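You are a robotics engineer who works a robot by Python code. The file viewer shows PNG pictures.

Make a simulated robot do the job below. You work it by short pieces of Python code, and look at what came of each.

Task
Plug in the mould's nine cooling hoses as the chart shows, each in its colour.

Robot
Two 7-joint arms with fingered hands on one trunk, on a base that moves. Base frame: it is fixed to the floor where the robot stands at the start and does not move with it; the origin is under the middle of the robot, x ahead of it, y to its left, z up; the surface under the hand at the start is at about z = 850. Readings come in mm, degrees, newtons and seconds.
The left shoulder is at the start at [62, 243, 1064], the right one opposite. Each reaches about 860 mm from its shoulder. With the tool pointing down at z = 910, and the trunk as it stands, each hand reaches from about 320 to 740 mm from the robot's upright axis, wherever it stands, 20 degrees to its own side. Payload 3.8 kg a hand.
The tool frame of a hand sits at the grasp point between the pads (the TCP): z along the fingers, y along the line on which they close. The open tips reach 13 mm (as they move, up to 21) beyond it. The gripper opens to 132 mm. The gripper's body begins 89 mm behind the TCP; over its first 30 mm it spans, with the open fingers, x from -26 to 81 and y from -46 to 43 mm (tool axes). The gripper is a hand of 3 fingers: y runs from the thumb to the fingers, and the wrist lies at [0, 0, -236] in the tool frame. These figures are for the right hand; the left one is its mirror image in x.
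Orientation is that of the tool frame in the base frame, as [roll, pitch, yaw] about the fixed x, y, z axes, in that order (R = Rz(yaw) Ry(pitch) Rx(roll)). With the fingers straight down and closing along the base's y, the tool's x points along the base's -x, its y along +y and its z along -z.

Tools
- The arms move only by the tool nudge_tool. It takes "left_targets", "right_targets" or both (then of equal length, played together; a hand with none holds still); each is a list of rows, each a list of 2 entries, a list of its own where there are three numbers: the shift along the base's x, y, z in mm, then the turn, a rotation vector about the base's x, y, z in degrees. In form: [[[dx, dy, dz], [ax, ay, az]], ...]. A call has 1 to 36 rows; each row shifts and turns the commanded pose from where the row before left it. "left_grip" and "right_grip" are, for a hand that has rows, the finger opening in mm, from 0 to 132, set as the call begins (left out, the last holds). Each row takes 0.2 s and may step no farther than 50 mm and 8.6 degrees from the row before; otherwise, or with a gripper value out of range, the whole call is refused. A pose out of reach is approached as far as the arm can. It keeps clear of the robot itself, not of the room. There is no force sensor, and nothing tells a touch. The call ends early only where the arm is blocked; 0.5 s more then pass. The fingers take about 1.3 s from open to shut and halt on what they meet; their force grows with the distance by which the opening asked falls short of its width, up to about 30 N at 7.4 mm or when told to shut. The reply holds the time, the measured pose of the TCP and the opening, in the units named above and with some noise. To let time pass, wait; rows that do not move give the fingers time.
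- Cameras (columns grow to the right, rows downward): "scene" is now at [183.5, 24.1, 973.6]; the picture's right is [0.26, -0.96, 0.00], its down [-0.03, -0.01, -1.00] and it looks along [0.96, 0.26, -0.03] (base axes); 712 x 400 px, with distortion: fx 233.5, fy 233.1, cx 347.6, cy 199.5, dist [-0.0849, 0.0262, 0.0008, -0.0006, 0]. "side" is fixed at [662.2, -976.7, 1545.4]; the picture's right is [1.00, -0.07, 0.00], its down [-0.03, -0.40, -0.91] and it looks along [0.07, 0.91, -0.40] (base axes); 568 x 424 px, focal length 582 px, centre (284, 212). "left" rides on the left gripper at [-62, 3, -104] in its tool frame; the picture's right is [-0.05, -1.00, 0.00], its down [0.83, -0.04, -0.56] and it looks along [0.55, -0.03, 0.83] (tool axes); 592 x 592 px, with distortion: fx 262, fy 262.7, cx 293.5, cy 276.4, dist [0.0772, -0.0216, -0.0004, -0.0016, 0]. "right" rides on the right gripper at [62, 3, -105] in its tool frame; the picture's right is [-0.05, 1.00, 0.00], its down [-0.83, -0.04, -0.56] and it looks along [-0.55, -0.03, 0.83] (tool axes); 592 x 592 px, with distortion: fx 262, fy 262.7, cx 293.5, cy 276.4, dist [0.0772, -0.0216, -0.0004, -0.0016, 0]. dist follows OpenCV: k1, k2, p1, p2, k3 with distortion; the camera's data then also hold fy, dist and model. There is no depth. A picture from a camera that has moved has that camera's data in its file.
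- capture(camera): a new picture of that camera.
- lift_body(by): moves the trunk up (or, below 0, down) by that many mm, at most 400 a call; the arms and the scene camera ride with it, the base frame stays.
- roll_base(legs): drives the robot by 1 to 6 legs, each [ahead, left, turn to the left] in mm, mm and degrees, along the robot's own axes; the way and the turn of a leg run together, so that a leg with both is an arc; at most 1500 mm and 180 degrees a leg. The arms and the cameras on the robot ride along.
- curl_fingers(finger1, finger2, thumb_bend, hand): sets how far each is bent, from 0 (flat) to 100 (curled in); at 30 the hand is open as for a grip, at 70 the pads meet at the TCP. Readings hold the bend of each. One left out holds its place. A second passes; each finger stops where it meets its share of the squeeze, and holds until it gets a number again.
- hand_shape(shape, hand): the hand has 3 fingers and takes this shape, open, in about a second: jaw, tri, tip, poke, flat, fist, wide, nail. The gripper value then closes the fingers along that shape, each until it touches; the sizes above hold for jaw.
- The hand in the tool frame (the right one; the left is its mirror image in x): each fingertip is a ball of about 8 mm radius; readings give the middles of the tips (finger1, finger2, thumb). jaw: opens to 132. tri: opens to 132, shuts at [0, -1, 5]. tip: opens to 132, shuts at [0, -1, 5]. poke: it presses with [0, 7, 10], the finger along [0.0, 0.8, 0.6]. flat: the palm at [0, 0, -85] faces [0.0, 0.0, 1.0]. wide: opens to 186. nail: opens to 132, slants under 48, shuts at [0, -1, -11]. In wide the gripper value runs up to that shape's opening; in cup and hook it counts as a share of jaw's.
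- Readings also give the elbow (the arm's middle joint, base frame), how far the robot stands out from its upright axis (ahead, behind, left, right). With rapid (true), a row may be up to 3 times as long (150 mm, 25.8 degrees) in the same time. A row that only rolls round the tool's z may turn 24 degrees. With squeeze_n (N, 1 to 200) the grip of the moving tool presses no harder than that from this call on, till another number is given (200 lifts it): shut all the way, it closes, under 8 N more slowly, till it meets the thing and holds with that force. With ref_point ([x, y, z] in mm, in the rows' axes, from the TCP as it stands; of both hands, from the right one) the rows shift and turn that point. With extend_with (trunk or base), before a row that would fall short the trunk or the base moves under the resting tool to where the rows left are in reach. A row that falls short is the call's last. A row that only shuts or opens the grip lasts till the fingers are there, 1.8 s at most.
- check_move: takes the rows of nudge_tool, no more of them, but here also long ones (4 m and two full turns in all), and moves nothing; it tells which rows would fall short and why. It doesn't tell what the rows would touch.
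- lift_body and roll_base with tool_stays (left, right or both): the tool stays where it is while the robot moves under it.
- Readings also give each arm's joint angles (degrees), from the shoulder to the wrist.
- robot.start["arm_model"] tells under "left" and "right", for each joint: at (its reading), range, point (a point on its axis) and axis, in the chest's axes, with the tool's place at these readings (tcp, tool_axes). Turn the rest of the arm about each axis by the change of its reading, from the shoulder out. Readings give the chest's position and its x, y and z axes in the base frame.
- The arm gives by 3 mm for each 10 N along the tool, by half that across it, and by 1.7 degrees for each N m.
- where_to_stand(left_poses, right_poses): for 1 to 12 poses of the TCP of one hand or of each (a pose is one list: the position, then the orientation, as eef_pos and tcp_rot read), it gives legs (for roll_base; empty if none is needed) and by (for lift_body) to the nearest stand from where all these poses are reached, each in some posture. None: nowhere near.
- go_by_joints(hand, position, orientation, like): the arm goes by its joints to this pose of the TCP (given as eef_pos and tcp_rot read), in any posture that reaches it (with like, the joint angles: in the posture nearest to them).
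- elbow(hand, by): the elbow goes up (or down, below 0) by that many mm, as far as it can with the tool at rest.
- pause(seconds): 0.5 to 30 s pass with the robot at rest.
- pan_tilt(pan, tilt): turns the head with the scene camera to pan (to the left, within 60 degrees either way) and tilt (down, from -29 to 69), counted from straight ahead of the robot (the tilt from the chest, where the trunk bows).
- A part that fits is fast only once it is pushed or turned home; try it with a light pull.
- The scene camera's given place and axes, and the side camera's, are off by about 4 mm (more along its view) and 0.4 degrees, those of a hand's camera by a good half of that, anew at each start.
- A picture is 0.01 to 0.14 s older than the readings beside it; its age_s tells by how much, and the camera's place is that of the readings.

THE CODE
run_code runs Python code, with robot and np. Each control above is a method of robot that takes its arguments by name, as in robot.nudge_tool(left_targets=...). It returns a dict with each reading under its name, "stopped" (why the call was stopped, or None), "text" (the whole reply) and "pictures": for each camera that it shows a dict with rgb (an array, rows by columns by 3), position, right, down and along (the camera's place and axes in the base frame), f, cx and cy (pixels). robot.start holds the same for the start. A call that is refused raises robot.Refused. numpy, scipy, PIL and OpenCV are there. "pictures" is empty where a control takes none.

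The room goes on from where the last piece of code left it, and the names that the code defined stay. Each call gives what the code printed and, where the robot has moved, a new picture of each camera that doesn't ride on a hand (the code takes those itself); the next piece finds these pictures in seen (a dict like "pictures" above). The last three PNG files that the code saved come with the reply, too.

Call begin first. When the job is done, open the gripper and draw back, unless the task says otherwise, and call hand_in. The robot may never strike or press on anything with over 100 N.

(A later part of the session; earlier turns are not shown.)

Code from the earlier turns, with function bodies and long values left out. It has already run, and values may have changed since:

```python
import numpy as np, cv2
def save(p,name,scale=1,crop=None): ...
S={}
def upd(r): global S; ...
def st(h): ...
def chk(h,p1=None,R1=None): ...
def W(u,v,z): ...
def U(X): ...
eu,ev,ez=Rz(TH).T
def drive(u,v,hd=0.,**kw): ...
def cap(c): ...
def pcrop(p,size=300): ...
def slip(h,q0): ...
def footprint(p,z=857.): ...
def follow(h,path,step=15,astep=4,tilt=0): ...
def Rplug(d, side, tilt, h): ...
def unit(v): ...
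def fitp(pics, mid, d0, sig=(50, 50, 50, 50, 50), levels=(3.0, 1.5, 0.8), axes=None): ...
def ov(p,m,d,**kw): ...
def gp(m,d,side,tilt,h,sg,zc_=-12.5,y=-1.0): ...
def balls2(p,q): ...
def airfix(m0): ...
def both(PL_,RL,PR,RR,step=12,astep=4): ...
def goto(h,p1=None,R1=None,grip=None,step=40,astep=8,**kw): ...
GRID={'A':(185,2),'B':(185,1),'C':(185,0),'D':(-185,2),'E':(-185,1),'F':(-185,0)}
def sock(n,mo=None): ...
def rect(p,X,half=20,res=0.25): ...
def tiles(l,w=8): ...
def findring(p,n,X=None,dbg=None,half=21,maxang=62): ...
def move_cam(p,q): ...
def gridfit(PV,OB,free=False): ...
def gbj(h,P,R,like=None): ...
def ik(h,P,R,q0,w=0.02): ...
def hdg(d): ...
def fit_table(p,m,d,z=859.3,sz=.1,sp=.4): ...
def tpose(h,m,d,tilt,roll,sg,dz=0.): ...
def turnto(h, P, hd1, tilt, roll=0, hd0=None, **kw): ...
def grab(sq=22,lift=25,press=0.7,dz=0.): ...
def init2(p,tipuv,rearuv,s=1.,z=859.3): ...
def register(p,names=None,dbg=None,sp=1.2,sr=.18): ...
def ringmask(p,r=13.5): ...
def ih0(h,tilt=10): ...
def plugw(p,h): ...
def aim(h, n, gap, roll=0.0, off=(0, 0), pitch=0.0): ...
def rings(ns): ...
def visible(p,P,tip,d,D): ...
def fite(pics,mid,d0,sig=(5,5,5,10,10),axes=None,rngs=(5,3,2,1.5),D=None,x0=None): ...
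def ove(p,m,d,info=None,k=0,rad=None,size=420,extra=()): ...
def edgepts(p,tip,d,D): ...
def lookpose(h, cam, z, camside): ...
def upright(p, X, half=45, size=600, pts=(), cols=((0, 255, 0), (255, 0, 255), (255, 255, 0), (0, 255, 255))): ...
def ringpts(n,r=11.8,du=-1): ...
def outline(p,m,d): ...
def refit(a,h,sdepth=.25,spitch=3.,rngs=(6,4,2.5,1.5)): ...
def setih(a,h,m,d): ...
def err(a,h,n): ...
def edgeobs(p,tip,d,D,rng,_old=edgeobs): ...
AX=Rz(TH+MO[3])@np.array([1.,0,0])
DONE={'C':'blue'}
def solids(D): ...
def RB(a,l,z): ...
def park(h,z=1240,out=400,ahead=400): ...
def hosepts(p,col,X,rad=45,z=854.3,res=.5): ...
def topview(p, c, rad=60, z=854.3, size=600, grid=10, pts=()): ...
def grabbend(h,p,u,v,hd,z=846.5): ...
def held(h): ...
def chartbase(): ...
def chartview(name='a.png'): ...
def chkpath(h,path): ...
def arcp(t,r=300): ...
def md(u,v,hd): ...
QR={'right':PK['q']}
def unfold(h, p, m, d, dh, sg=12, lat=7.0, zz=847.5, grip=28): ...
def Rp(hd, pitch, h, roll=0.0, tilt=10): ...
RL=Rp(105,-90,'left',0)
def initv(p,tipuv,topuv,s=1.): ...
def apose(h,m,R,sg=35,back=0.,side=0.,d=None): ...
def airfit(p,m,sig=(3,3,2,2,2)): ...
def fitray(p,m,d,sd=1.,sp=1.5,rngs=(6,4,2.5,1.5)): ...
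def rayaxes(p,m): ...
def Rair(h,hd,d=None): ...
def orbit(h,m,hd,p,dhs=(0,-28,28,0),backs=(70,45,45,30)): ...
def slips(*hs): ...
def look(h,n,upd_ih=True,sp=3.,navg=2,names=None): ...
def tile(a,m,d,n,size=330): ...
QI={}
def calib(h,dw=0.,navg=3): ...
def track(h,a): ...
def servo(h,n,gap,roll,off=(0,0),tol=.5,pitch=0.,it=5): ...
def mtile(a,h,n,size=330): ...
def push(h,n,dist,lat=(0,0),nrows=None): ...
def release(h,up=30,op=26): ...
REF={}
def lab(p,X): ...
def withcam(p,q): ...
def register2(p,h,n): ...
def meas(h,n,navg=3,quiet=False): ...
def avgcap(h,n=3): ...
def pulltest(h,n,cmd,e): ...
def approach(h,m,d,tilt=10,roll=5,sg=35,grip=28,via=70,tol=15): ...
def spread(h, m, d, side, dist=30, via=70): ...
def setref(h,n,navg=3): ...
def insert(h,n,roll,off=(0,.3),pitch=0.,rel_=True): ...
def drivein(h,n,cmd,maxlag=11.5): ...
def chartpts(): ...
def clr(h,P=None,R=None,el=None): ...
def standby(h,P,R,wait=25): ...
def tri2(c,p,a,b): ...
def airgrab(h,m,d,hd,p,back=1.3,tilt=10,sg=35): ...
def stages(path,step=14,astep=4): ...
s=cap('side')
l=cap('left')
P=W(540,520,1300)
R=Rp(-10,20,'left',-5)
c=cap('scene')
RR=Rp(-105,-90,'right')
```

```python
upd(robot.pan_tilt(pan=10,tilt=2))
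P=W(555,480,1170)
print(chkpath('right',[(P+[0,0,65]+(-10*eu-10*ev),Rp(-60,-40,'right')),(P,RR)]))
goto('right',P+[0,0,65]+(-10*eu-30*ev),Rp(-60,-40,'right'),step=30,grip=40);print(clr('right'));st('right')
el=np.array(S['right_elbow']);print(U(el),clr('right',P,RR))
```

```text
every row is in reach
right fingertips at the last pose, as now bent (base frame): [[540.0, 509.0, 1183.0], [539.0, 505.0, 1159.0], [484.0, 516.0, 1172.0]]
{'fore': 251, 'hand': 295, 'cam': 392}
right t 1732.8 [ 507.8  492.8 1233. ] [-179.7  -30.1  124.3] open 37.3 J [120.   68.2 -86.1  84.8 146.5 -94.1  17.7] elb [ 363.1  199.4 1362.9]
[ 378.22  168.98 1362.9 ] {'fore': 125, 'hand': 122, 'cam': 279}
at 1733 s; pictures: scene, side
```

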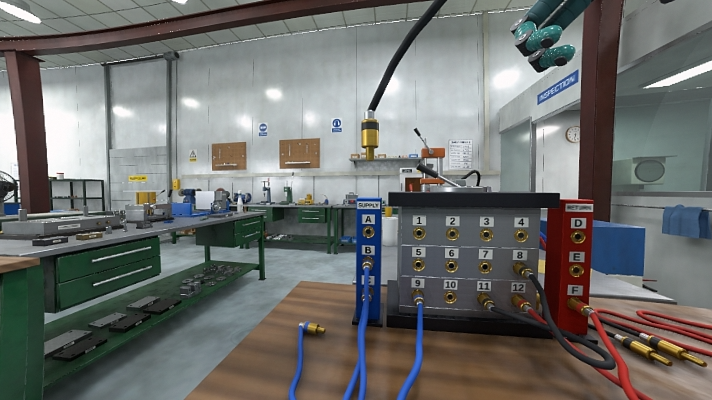

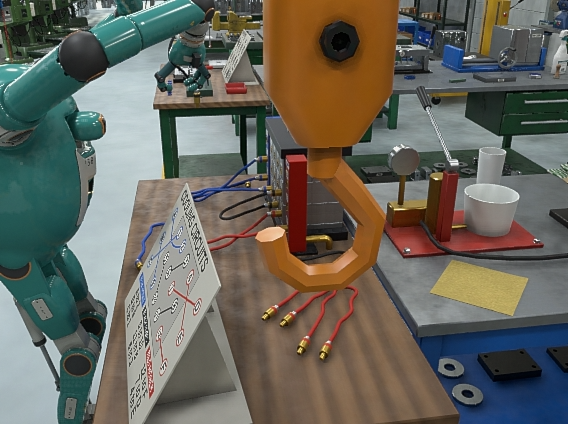

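```python
P=W(555,490,1170)
goto('right',P,RR,step=25);print(clr('right'));st('right');upd(robot.pause(seconds=20))
def look2(h):
    p=cap(h);c=cap('scene');save(np.hstack([cv2.resize(c['rgb'][0:296,208:504],(592,592),interpolation=cv2.INTER_CUBIC),cv2.resize(p['rgb'][0:296,148:444],(592,592),interpolation=cv2.INTER_CUBIC)]),'b.png');return c,p
c,p=look2('right')
```

```text
{'fore': 124, 'hand': 132, 'cam': 289}
right t 1735.0 [ 512.6  533.1 1171.9] [178.7 -79.7  80.9] open 37.3 J [ 60.2  88.6 -49.  124.1 165.  -25.1  17.5] elb [ 281.7   76.8 1220.2]
at 1755 s; pictures: scene, side, b.png
```

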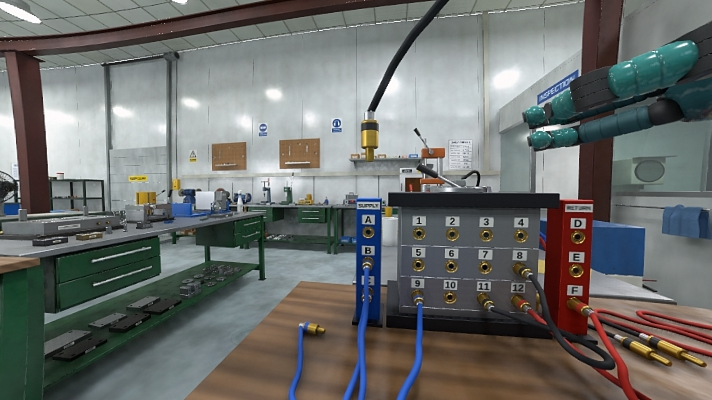

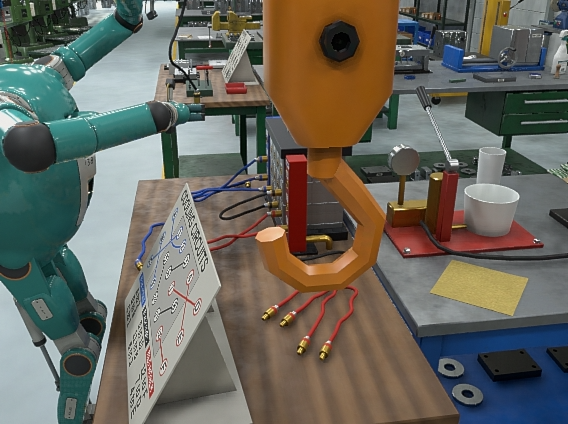

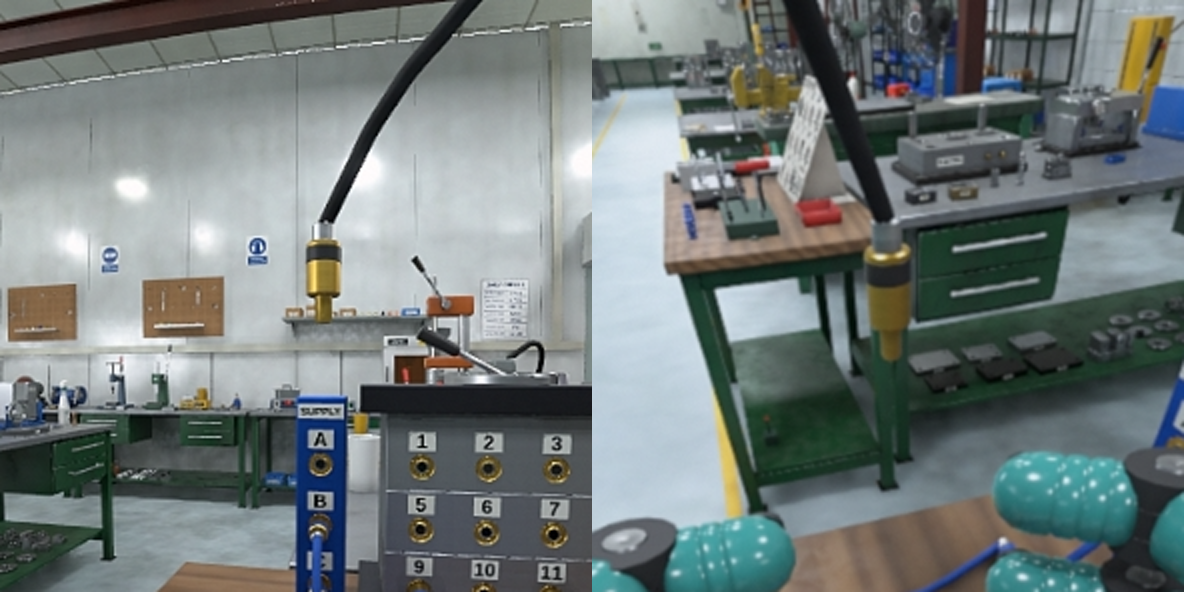

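```python
m=tri2(c,p,(323,272),(888,295))
m,d,p,t=orbit('right',m,-105,p);print(clr('right'));st('right');slips('left')
save(tiles(t,4),'a.png')
```

```text
tri [ 592.4  626.2 1172.9] [1.9, 1.9]
0 70 [ 592.9  626.4 1173.1] [-0.4 -0.8] 0.29 0.45 60 True
-28 45 [ 593.8  626.  1172.5] [0.1 0.1] 0.4 0.34 79 True
28 45 [ 592.9  625.3 1173.8] [0.2 0.3] 0.47 0.28 81 True
0 30 [ 592.4  625.3 1173. ] [0.3 0.2] 0.38 0.34 70 True
rays [ 592.6  625.  1173.6]
all [ 592.7  625.1 1173.7] [0.3 0.3] 0.51 287
{'fore': 113, 'hand': 231, 'cam': 397}
right t 1766.4 [ 536.7  652.  1177.3] [-179.3  -79.7   78.8] open 37.5 J [ 72.5  66.4 -53.8 119.3 113.6 -18.5  67.6] elb [ 377.5  150.6 1184. ]
   left slip [-0.1  1.6] 0.89 9.3
at 1766 s; pictures: scene, side, a.png
```

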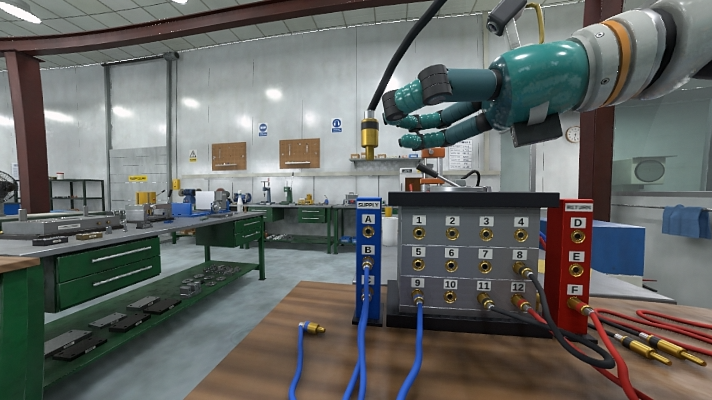

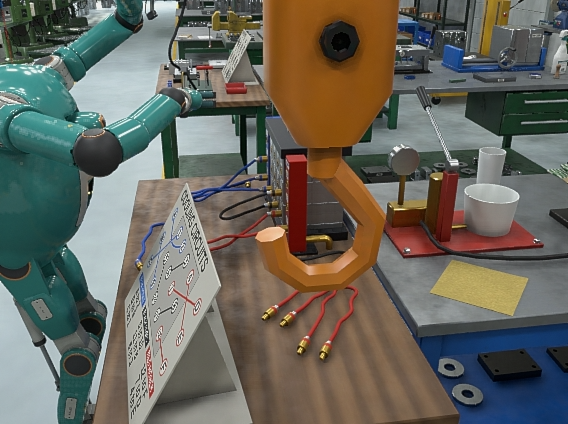

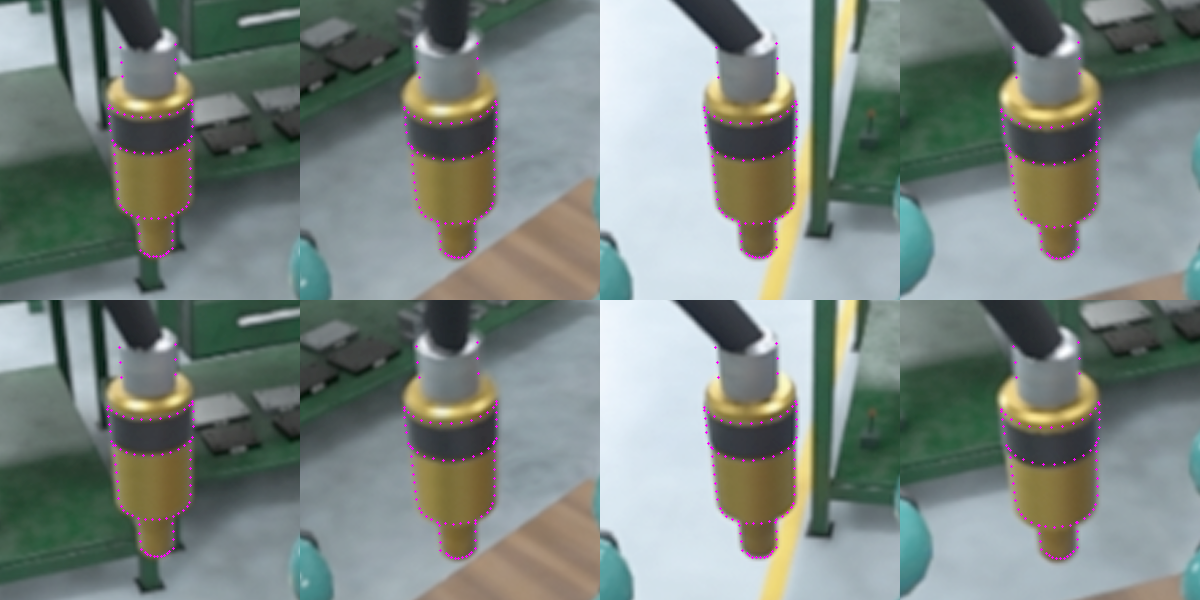

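```python
t=airgrab('right',m,d,-105,p,back=0.8,tilt=11,sg=34);slips('left');print(clr('right'))
save(tiles(t,4),'a.png')
```

```text
pose err [-0.4 -0.5 -0.4]
seen [-3.9 -1.2 -9. ] [-0.98  0.    0.18] 75
10.4 [[12.1, 11.5, -10.9], [-12.2, 11.8, -11.0], [1.0, -16.4, -13.2]]
9.0 [[11.5, 11.6, -10.8], [-12.2, 11.8, -11.0], [-0.7, -15.1, -11.8]]
creep [ 0.01 -0.  ] 0.9994168555909015 9.0
   left slip [-0.1  1.6] 0.89 9.3
{'fore': 111, 'hand': 256, 'cam': 424}
at 1775 s; pictures: scene, side, a.png
```

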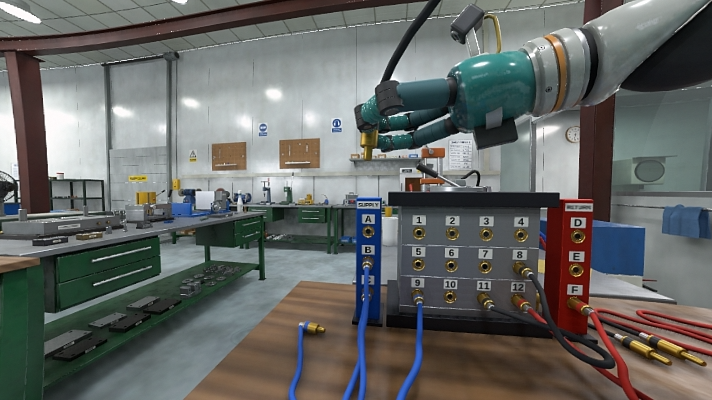

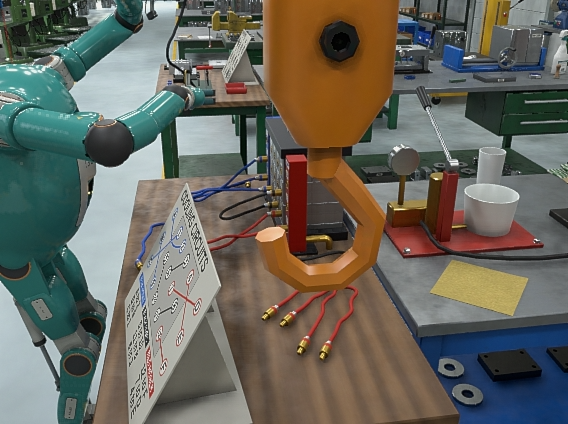

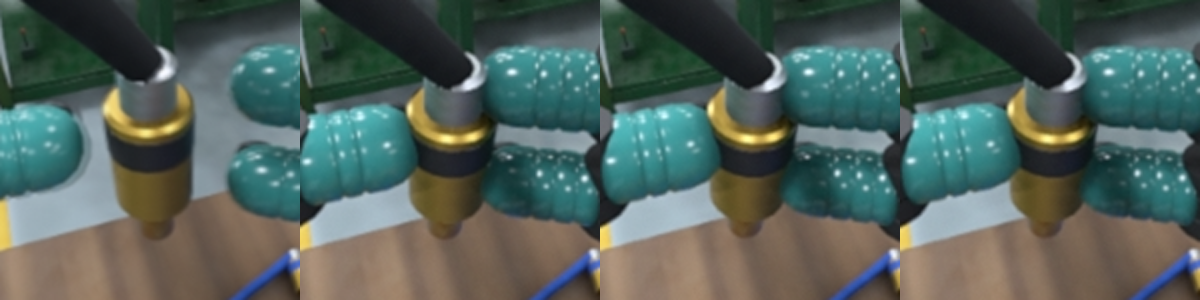

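```python
ok=stages([(W(595,660,1420),Rp(10,65,'left',-5),W(592,570,1175),Rp(-95,-65,'right')),
 (W(600,700,1330),Rp(40,45,'left',-5),W(595,510,1170),Rp(-85,-35,'right'))]);print(ok,clr('right'))
save(np.hstack([cap('left')['rgb'],cap('right')['rgb']]),'a.png')
```

```text
left slip [0.1 1.6] 0.86 8.9   right slip [0.8 0.7] 0.92 8.8
   left slip [-1.4  1.2] 0.85 8.8   right slip [0.8 0.6] 0.89 8.8
True {'fore': 177, 'hand': 328, 'cam': 425}
at 1781 s; pictures: scene, side, a.png
```

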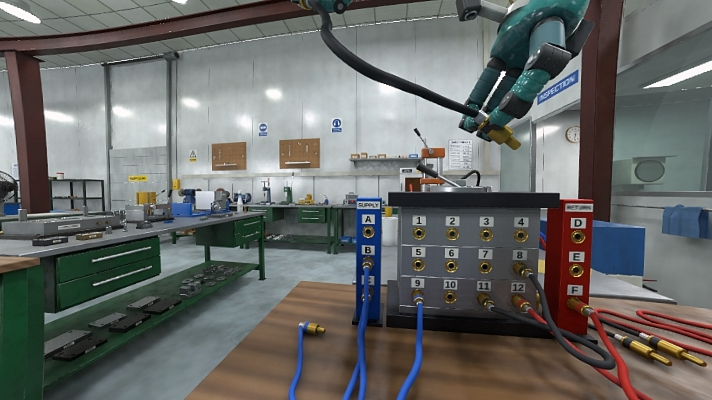

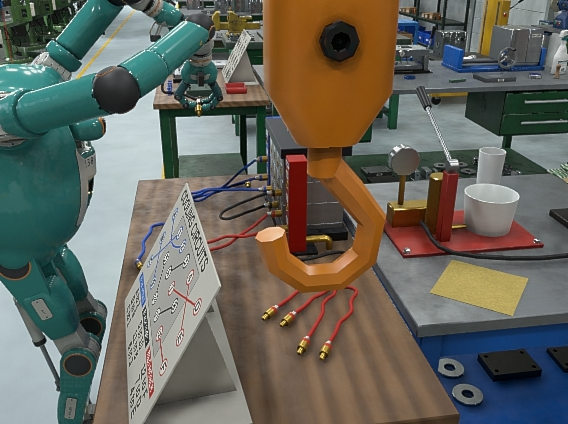

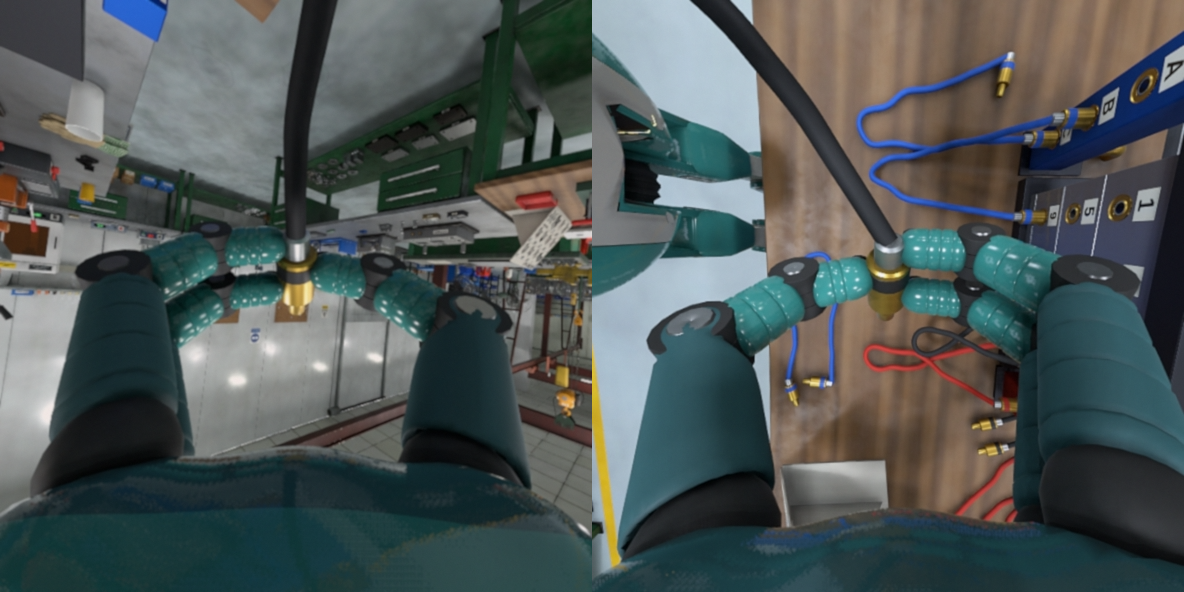

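```python
ok=stages([(W(605,700,1210),Rp(50,10,'left',-5),W(600,480,1160),Rp(-55,0,'right',5)),
 (W(640,650,1110),Rp(25,5,'left',-5),W(640,460,1090),Rp(-20,3,'right',5))]);print(ok,clr('right'))
if ok: drive(150,545,0,tool_stays='both');slips();print(clr('right'))
upd(robot.pan_tilt(pan=0,tilt=20))
for h in ('left','right'): st(h)
save(np.hstack([cap('left')['rgb'],cap('right')['rgb']]),'a.png')
```

```text
left slip [-0.7  1.3] 0.89 8.8   right slip [0.4 0.9] 0.88 8.8
   left slip [-0.5  1.2] 0.93 8.8   right slip [0.5 1.1] 0.76 8.8
True {'fore': 161, 'hand': 299, 'cam': 351}
base (array([150.81, 540.66]), -0.10000000000000053) [525.0, 280.0, 433.0, 416.0]
   left slip [-0.5  1.2] 0.93 8.8   right slip [0.4 1.1] 0.75 8.8
{'fore': 145, 'hand': 299, 'cam': 351}
left t 1790.5 [ 584.8  700.8 1111.8] [174.9 -14.9  30.5] open 8.8 J [118.   55.2 -88.6 100.2 100.7 -80.9   3.7] elb [ 358.7  936.8 1347.6]
right t 1790.5 [ 604.   511.5 1088.8] [174.8  13.1 163.6] open 8.8 J [103.3  49.6 -70.7  98.   91.6 -90.7   1.4] elb [ 449.   223.5 1280.3]
at 1791 s; pictures: scene, side, a.png
```

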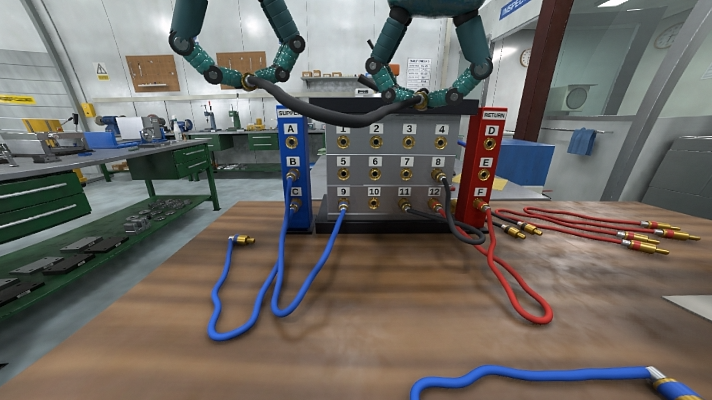

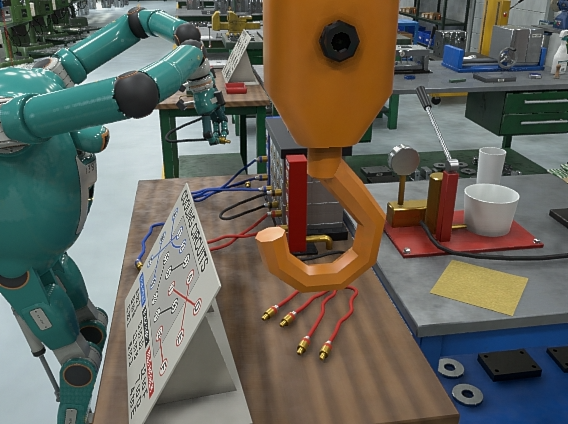

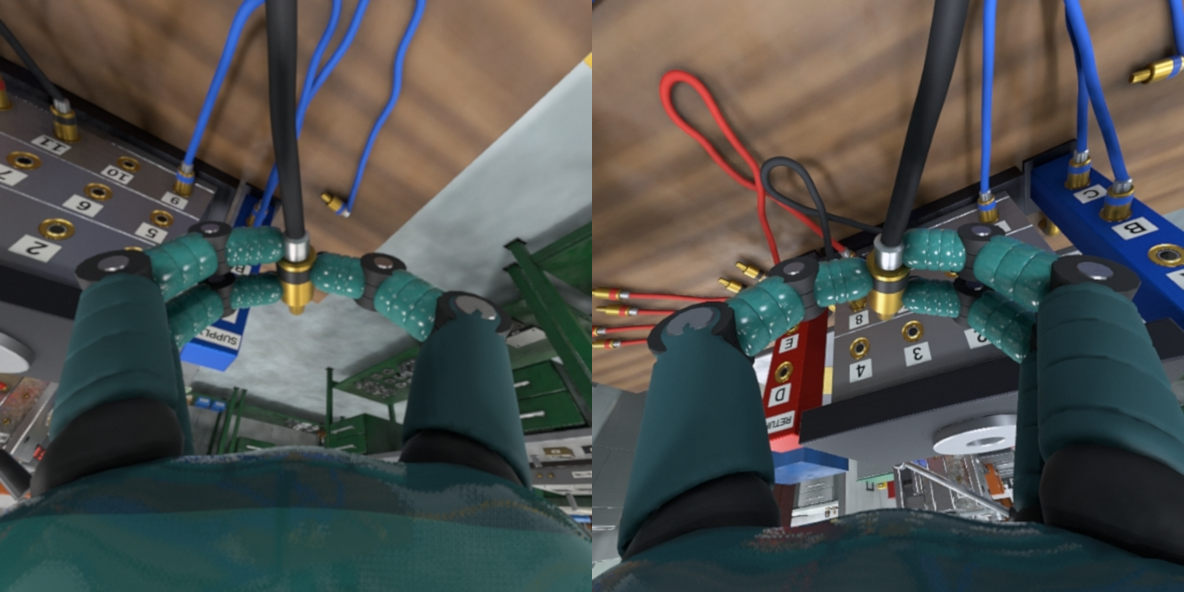

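```python
ih0('right',11)
P,R=aim('right',10,30,roll=5,pitch=2);print(U(P))
ok=stages([(W(660,660,1070),Rp(25,3,'left',-5),P+[0,0,60]-25*AX,R)]);print(clr('right'))
if ok and clr('right')['fore']>60:
    ok=stages([(W(670,655,1040),Rp(25,3,'left',-5),P,R)]);print(clr('right'))
    t=[calib('right',1.5)];a,e,an=meas('right',10)
    save(np.hstack([cv2.resize(t[0],(592,592)),a['rgb']]),'a.png')
```

```text
Traceback (most recent call last):
  File "code208", line 2, in <module>
    P,R=aim('right',10,30,roll=5,pitch=2);print(U(P))
        ~~~^^^^^^^^^^^^^^^^^^^^^^^^^^^^^^
  File "code73", line 26, in aim
    tip=sock(n)-gap*eu+off[0]*ev+off[1]*ez;return tip-R@(m+30*d),R
        ~~~~^^^
  File "code66", line 14, in sock
    mo=MO if mo is None else mo;g=GRID[n]
                                  ~~~~^^^
KeyError: 10
at 1791 s; pictures: none, as the robot has not moved
```

```python
print(list(GRID),DONE)
P,R=aim('right','10',30,roll=5,pitch=2);print(U(P))
ok=stages([(W(660,660,1070),Rp(25,3,'left',-5),P+[0,0,60]-25*AX,R)]);print(clr('right'))
if ok and clr('right')['fore']>60:
    ok=stages([(W(670,655,1040),Rp(25,3,'left',-5),P,R)]);print(clr('right'))
    t=[calib('right',1.5)];a,e,an=meas('right','10')
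    save(np.hstack([cv2.resize(t[0],(592,592)),a['rgb']]),'a.png')
```

```text
['A', 'B', 'C', 'D', 'E', 'F', '1', '2', '3', '4', '5', '6', '7', '8', '9', '10', '11', '12'] {'C': 'blue', 'F': 'red', '12': 'red', '11': 'black', '8': 'black', 'B': 'blue', '9': 'blue'}
[731.27 491.08 904.17]
   left slip [-0.7  0.9] 0.91 8.8   right slip [0.5 1. ] 0.9 8.7
{'fore': 98, 'hand': 319, 'cam': 353}
   left slip [-0.6  0.6] 0.89 8.7   right slip [0.7 0.6] 0.88 8.7
{'fore': 94, 'hand': 320, 'cam': 370}
calib right mid [-5.2 -1.5 -7.9] pitch 16.0 yaw -4.5 0.17 0.41 {'t': 9, 'n': 4, 'sh': 11, 'b': 1, 'r0': 6, 'r1': 6}
  10: e=[-29.3  -2.9  -4.7] ang=[-3.9 -3.6] obs=6,10 sh=[-0.3 -0.  -0.2] slip=-0.0 cc=1.00 op=8.7
at 1797 s; pictures: scene, side, a.png
```

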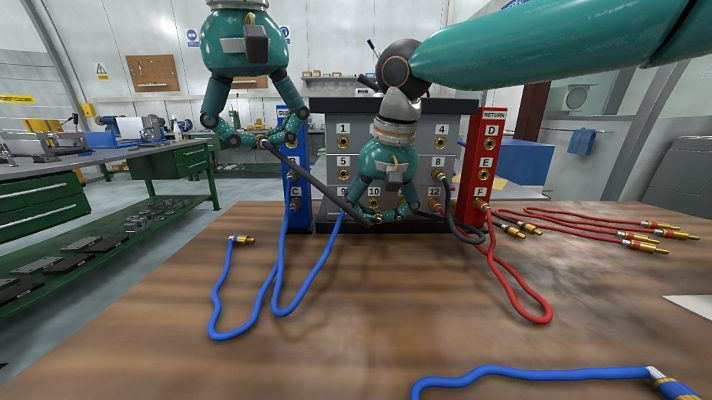

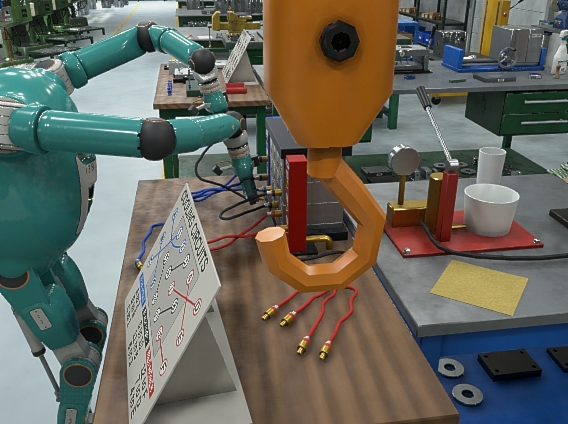

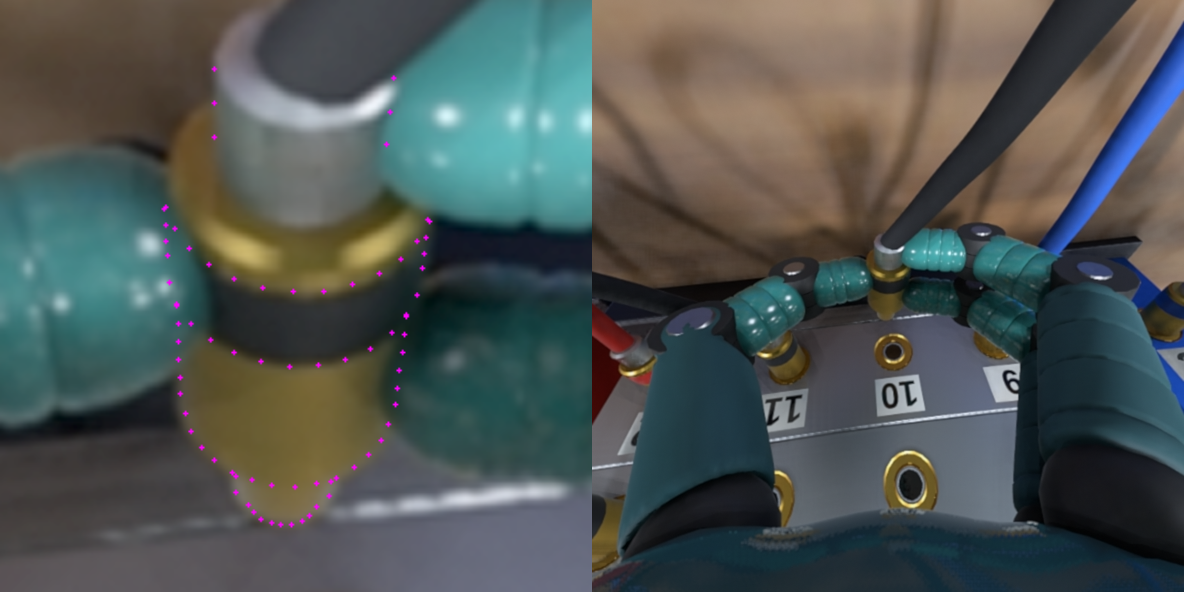

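```python
res,cmd,e,t=insert('right','10',5,pitch=1.);print(res,clr('right'));slips('left')
save(tiles(t,5),'a.png')
```

```text
10: e=[-29.3  -3.   -4.7] ang=[-3.9 -3.6] obs=6,10 sh=[-0.3 -0.1 -0.2] slip=-0.0 cc=1.00 op=8.7
  10: e=[-13.7  -0.2   0.5] ang=[-0.3  1. ] obs=6,10 sh=[ 0.   0.1 -0.8] slip=-0.1 cc=0.98 op=8.7
ref ['6', '10'] [ 0.36  0.27 -0.75  0.09  0.02  0.  ] 0.06
  10: e=[-13.4  -0.1   0.6] ang=[-0.3  1. ] obs=6,10,L sh=[ 0. -0. -0.] slip=-0.1 cc=0.97 op=8.7
  10: e=[-2.   0.4  0.1] ang=[0.2 1. ] obs=6,L sh=[ 0.  -0.4  1.1] slip=-0.0 cc=0.97 op=8.7
  10: e=[ 4.7 -0.1 -0.1] ang=[0.2 1. ] obs=6,L sh=[ 0.2 -0.1  0.1] slip=-0.4 cc=0.92 op=8.7
  10: e=[ 5.6 -0.1  0. ] ang=[0.2 0.9] obs=6 sh=[ 0.1 -0.3  0.4] slip=-0.4 cc=0.92 op=8.7
     cmd 9.0 lag 3.4
  10: e=[10.  -0.2  0.1] ang=[0.2 0.8] obs=6,L sh=[ 0.2 -0.8  1.3] slip=-0.4 cc=0.94 op=8.7
     cmd 12.5 lag 2.5
  10: e=[11.3 -0.1 -0.2] ang=[0.2 0.9] obs=6,L sh=[-0.  -0.2  0.8] slip=-0.6 cc=0.98 op=8.7
     cmd 16.0 lag 4.7
  10: e=[12.7 -0.1 -0.6] ang=[0.4 0.9] obs=6 sh=[ 0.1 -1.   0.7] slip=-0.9 cc=0.98 op=8.9
     cmd 19.5 lag 6.8
  10: e=[12.3 -0.  -0.5] ang=[0.3 0.7] obs=6 sh=[ 0.1 -0.5  0.8] slip=-1.0 cc=0.98 op=8.9
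     cmd 22.0 lag 9.7
  10: e=[17.   0.1 -0.3] ang=[0.3 0.7] obs=6 sh=[ 0.1 -1.1  0.1] slip=-0.7 cc=0.98 op=8.9
     cmd 24.5 lag 7.5
  10: e=[17.4  0.1 -0.3] ang=[0.3 0.7] obs=6,L sh=[ 0.3 -1.   0.1] slip=-0.7 cc=0.98 op=8.7
     cmd 27.0 lag 9.5
seat
  10: e=[15.9 -0.7  1.1] ang=[0.  1.4] obs=6 sh=[ 0.1 -1.3  0.5] slip=0.2 cc=0.96 op=7.8
pull test 17.4 -> 15.9 HOLDS
seat {'fore': 114, 'hand': 333, 'cam': 380}
   left slip [-0.4 -0.5] 0.83 7.5
at 1820 s; pictures: scene, side, a.png
```

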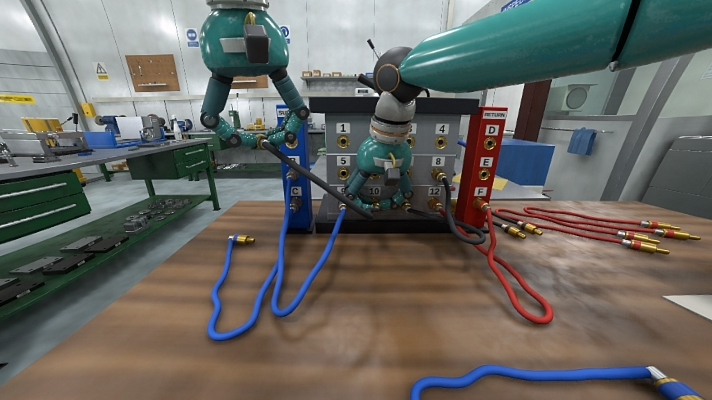

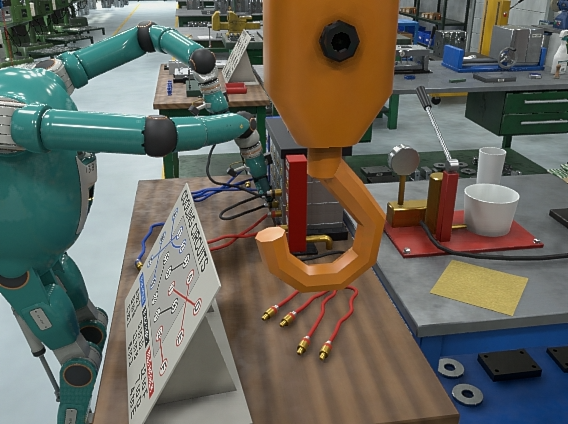

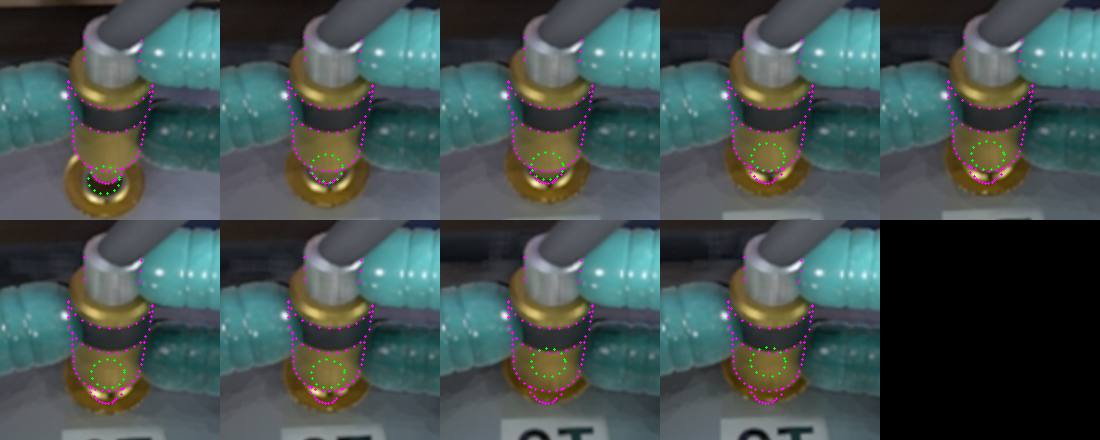

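```python
DONE['10']='black';q0=cap('left')
release('right');goto('right',W(640,340,1100),Rp(-20,0,'right',5),step=30,grip=30);print(clr('right'))
slips('left');q=cap('left');st('left');print(S['left_fingertips'])
save(tiles([pcrop(QR['left'],400),pcrop(q0,400),pcrop(q,400)],3),'a.png')
```

```text
{'fore': 154, 'hand': 180, 'cam': 232}
   left slip [-0.4 -0.6] 0.82 7.3
left t 1825.0 [ 615.8  705.5 1040.3] [174.8 -12.9  30.4] open 7.3 J [110.5  51.7 -91.4  95.2  96.4 -74.9   0.9] elb [ 381.2  935.1 1311.1]
[[-12.4, 12.0, -11.1], [12.1, 11.6, -10.3], [0.1, -13.5, -12.2]]
at 1825 s; pictures: scene, side, a.png
```

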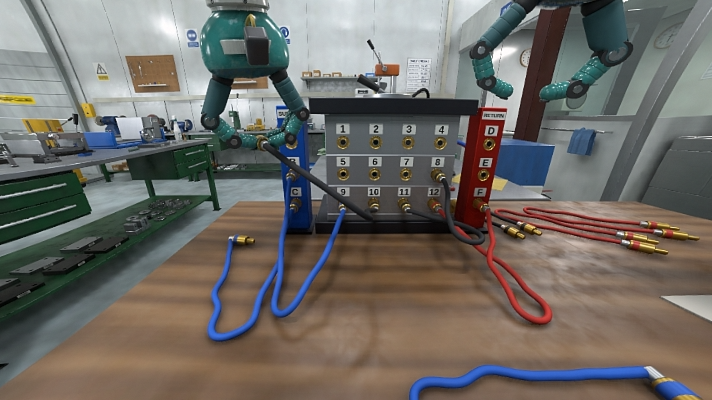

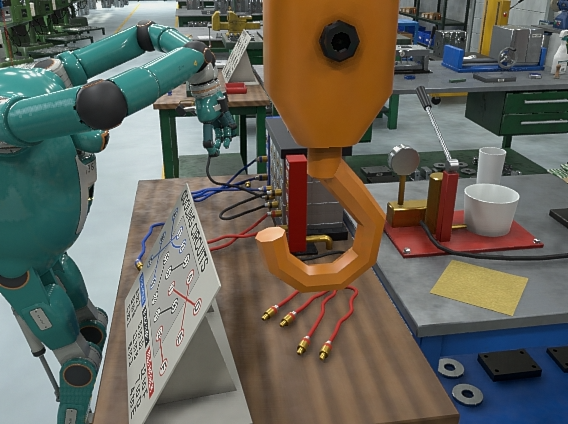

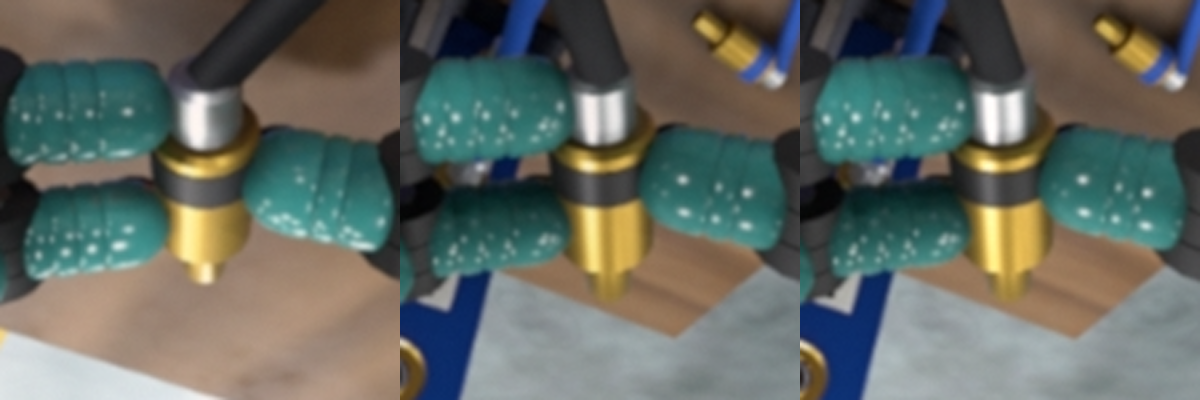

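```python
ih0('left',8)
goto('left',W(690,580,1000),Rp(10,3,'left',-5),step=20,astep=5);slips('left')
t=[calib('left',3.)];st('left');print(S['left_fingertips'])
save(np.hstack([cv2.resize(t[0],(592,592)),QI['left']['rgb']]),'a.png')
```

```text
left slip [ 0.6 -0.6] 0.8 7.2
calib left mid [ 5.6 -1.2 -6.6] pitch 8.3 yaw -5.2 0.45 0.5 {'t': 9, 'n': 5, 'sh': 13, 'b': 1, 'r0': 0, 'r1': 7}
left t 1827.7 [640.7 635.5 999.1] [175.1 -12.9  15.8] open 7.2 J [106.2  39.7 -89.7  85.1  93.9 -71.3 -11.9] elb [ 414.9  878.8 1277.7]
[[-12.4, 12.0, -11.1], [12.1, 11.6, -10.3], [0.1, -13.5, -12.2]]
at 1828 s; pictures: scene, side, a.png
```

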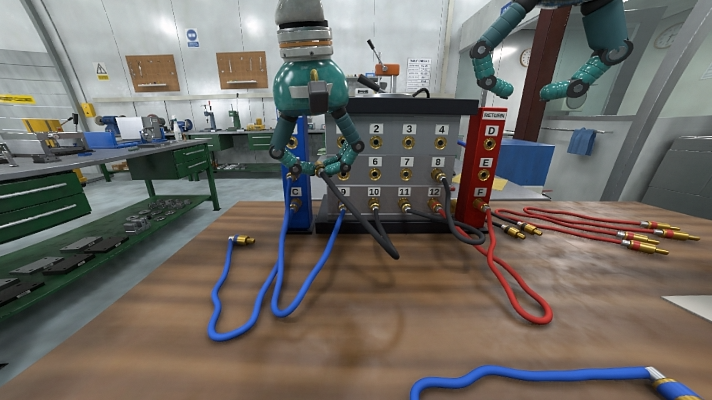

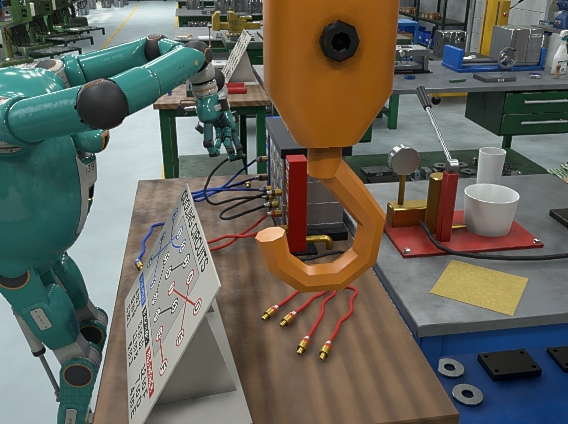

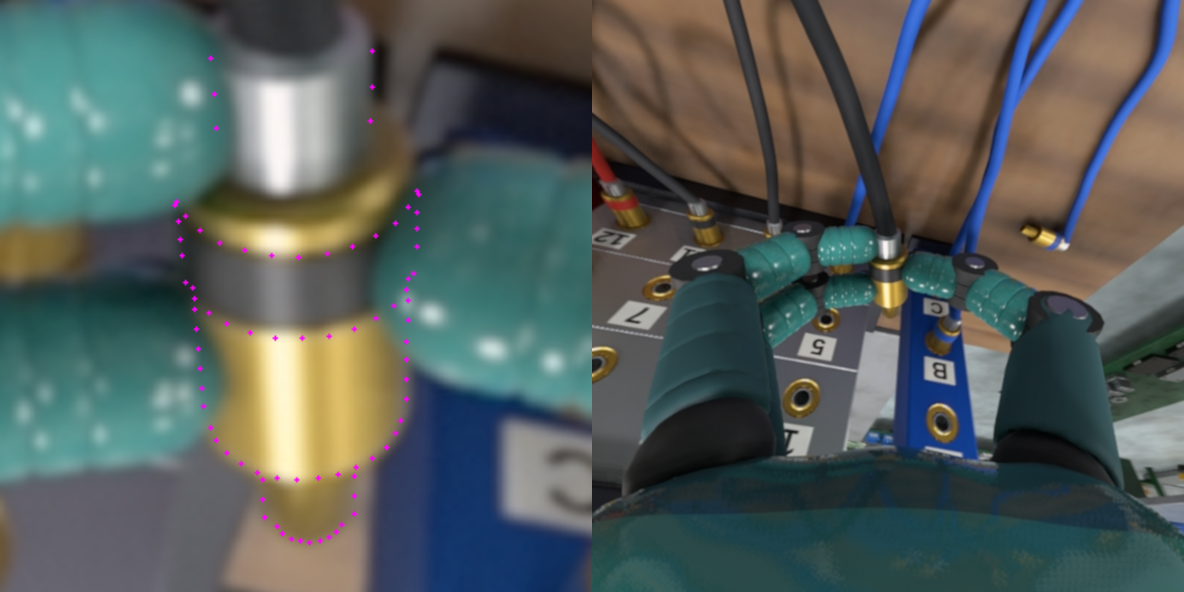

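```python
a=QI['left'];h='left';m0,d0=plugw(a,h);w=unit(m0-a['position']);A=rayaxes(a,m0)
for dw in (-3,-1.5,0,1.5,3,4.5):
    m,d,i=fite([a],m0+dw*w,d0,sig=(3,3,.1,8,8),axes=A,rngs=(3,2,1.5));print(dw+3,(a['tR'].T@(m-a['tp'])).round(1),np.degrees(np.arcsin((a['tR'].T@d)[2])).round(1),i['rms'],i['n'])
```

```text
0 [ 3.8 -1.  -9. ] 9.1 0.51 46
1.5 [ 4.7 -1.1 -7.8] 8.6 0.51 46
3 [ 5.6 -1.3 -6.6] 8.1 0.53 46
4.5 [ 6.5 -1.4 -5.4] 7.5 0.56 46
6 [ 7.4 -1.4 -4.2] 7.4 0.55 47
7.5 [ 8.3 -1.5 -3. ] 6.9 0.57 46
at 1828 s; pictures: none, as the robot has not moved
```

```python
def startin(h,n,roll,off=(0,.3),pitch=0.):
    t=[];REF.pop(h,None)
    a,e,ok=servo(h,n,13,roll,off,tol=1.5,it=3,pitch=pitch);a=setref(h,n)
    if n not in a['reg'][0]: print('target ring not seen');return 'noref',0,e,[mtile(a,h,n,220)]
    a,e,ok=servo(h,n,2.5,roll,off,tol=.8,it=4,pitch=pitch);t.append(mtile(a,h,n,220))
    if not ok or abs(a['slip'][1])>1.5: return 'noservo',0,e,t
    cmd=e[0]+7;a,e,an=push(h,n,7,(off[0]-e[1],off[1]-e[2]));t.append(mtile(a,h,n,220))
    for k in range(3):
        a,e,an=push(h,n,2.7);cmd+=2.7;lag=cmd-e[0];print('     cmd',round(cmd,1),'lag',round(lag,1));t.append(mtile(a,h,n,220))
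        if lag>3.8 and e[0]<5.5: return 'stall',cmd,e,t
        if abs(a['slip'][1])>3: return 'slip',cmd,e,t
        if e[0]>10: break
    return 'in',cmd,e,t
calib('left',0.8)
P,R=aim('left','5',28,roll=-5,pitch=3.5);goto('left',P,R,step=15,astep=4);calib('left',0.)
res,cmd,e,t=startin('left','5',-5,pitch=3.5);print(res,cmd,e)
save(tiles(t,5),'a.png')
```

```text
calib left mid [ 6.1 -1.4 -6. ] pitch 7.7 yaw -5.8 0.44 0.59 {'t': 5, 'n': 4, 'sh': 13, 'b': 1, 'r0': 0, 'r1': 7}
calib left mid [ 5.9 -1.1 -5.8] pitch 8.8 yaw -5.3 0.25 0.39 {'t': 9, 'n': 6, 'sh': 8, 'b': 2, 'r0': 3, 'r1': 6}
  5: e=[-29.5  -1.3   0.1] ang=[-0.5  2.4] obs=5,6 sh=[ 0.4 -0.3 -0.3] slip=-0.2 cc=0.94 op=7.7
  5: e=[-14.  -1.  -2.] ang=[-0.6  3.5] obs=3,5 sh=[-1.2 -0.6 -0.4] slip=0.1 cc=0.98 op=7.7
  5: e=[-12.    0.3   0.7] ang=[0.3 3.5] obs=3,5 sh=[-0.6 -0.2 -0.1] slip=0.1 cc=0.95 op=7.7
ref ['3', '5'] [-0.63 -0.2  -0.19 -0.06  0.02  0.02] 0.02
  5: e=[-12.    0.3   0.6] ang=[0.3 3.5] obs=3,5,L sh=[ 0.  0. -0.] slip=0.1 cc=0.95 op=7.7
  5: e=[-4.  -0.4  1.4] ang=[-0.   3.5] obs=A sh=[ 0.9 -1.7  0.2] slip=0.2 cc=0.98 op=7.7
  5: e=[-0.9  0.4  0. ] ang=[-0.2  3.5] obs=A,L sh=[ 0.2 -0.5  1.2] slip=0.2 cc=0.99 op=7.7
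  5: e=[-2.3 -0.1  0.2] ang=[0.4 3.6] obs=A,L sh=[ 1.8 -0.2  0.3] slip=0.3 cc=0.98 op=7.7
  5: e=[ 4.1  0.5 -0.2] ang=[0.4 3.5] obs=A,L sh=[ 0.7 -0.7  0.6] slip=0.2 cc=0.94 op=7.7
  5: e=[6.3 0.3 0.2] ang=[0.4 3.4] obs=A,L sh=[ 0.7 -0.2 -0.2] slip=0.5 cc=0.93 op=7.3
     cmd 7.4 lag 1.1
  5: e=[ 7.3  0.2 -0.2] ang=[0.4 3.4] obs=A,L sh=[1.9 1.1 0.2] slip=-0.0 cc=0.96 op=7.3
     cmd 10.1 lag 2.8
  5: e=[9.5 0.4 0.2] ang=[0.3 3.3] obs=1 sh=[ 0.1 -1.1  0.6] slip=0.2 cc=0.94 op=7.3
     cmd 12.8 lag 3.3
in 12.790251320588993 [9.45 0.37 0.15]
at 1849 s; pictures: scene, side, a.png
```

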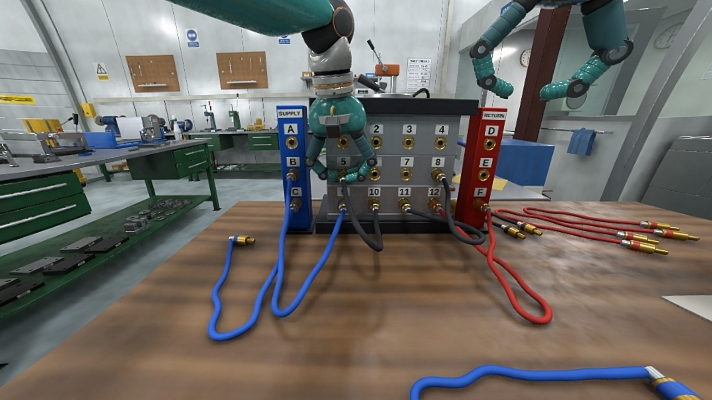

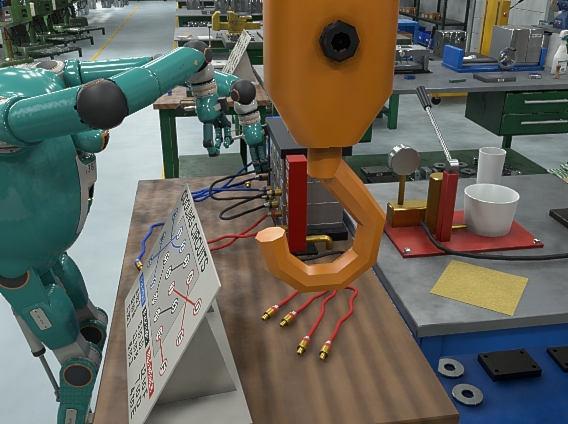

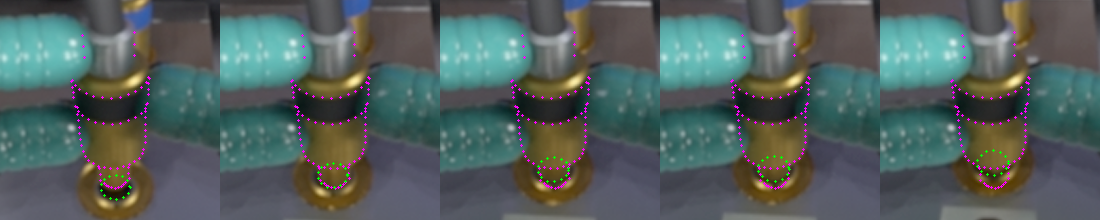

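```python
res,cmd,e,t=drivein('left','5',cmd);print(res)
if res=='seat': ok,a=pulltest('left','5',cmd,e);t.append(mtile(a,'left','5',220))
save(tiles(t,5),'a.png')
```

```text
5: e=[11.4  0.1 -0. ] ang=[0.4 3.3] obs=1,7,L sh=[-0.   0.2  0.2] slip=0.0 cc=0.97 op=7.3
     cmd 16.3 lag 4.9
  5: e=[12.6 -0.3 -0. ] ang=[0.4 3.2] obs=1,7 sh=[ 2.2 -0.   0.5] slip=-0.3 cc=0.91 op=7.3
     cmd 19.8 lag 7.2
  5: e=[16.8  0.1  0.4] ang=[0.5 3.2] obs=1,7 sh=[ 1.1 -0.5  0.7] slip=-0.3 cc=0.93 op=7.3
     cmd 22.3 lag 5.4
  5: e=[17.3  0.   0.4] ang=[0.4 3.2] obs=1,7 sh=[ 1.3 -0.4  0.7] slip=-0.5 cc=0.99 op=7.6
     cmd 24.8 lag 7.5
seat
  5: e=[16.4  0.4  1. ] ang=[0.6 3.7] obs=1,7 sh=[ 0.3 -0.6  0.2] slip=1.2 cc=0.97 op=7.4
pull test 17.3 -> 16.4 HOLDS
at 1858 s; pictures: scene, side, a.png
```

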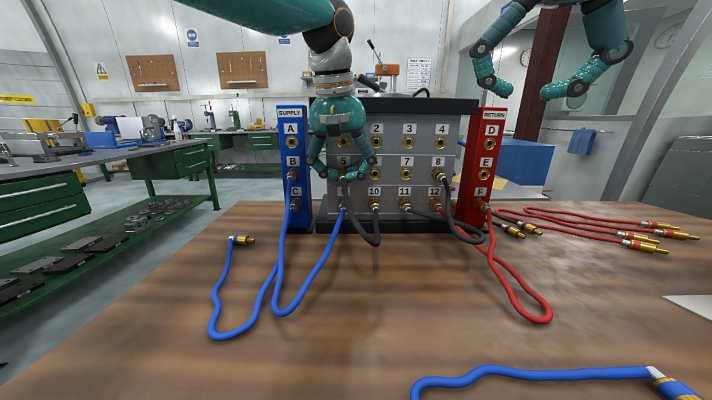

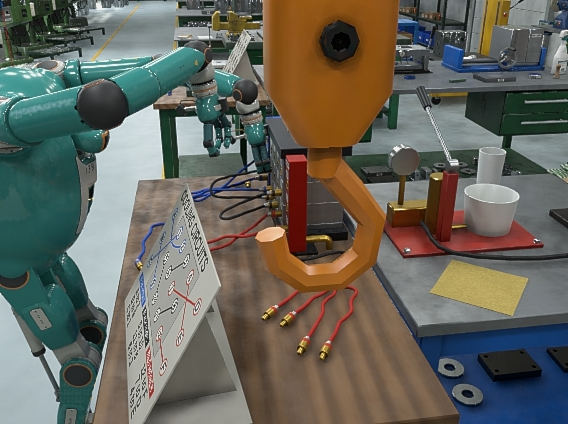

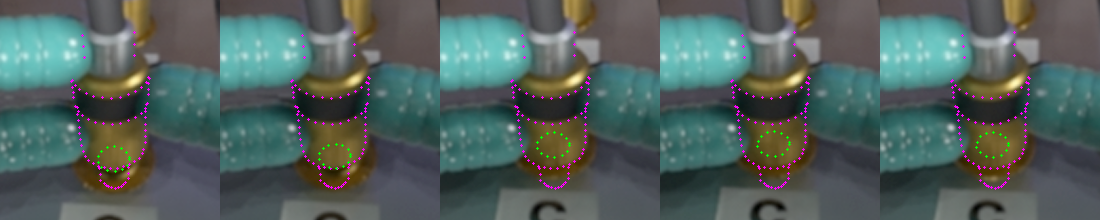

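```python
DONE['5']='black';release('left')
both(W(560,720,1260),Rp(0,0,'left',-5),W(560,400,1290),Rp(0,0,'right',5),step=35,astep=7)
c=cap('scene');save(cv2.resize(c['rgb'][90:330,200:560],(1080,720),interpolation=cv2.INTER_CUBIC),'a.png')
drive(150,250,0);print(clr('right'),clr('left'))
upd(robot.pan_tilt(pan=-15,tilt=20))
```

```text
base (array([148.98, 249.93]), -0.40000000000000036) [429.0, 280.0, 500.0, 461.0]
{'fore': 275, 'hand': 143, 'cam': 257} {'fore': 448, 'hand': 298, 'cam': 379}
at 1868 s; pictures: scene, side, a.png
```

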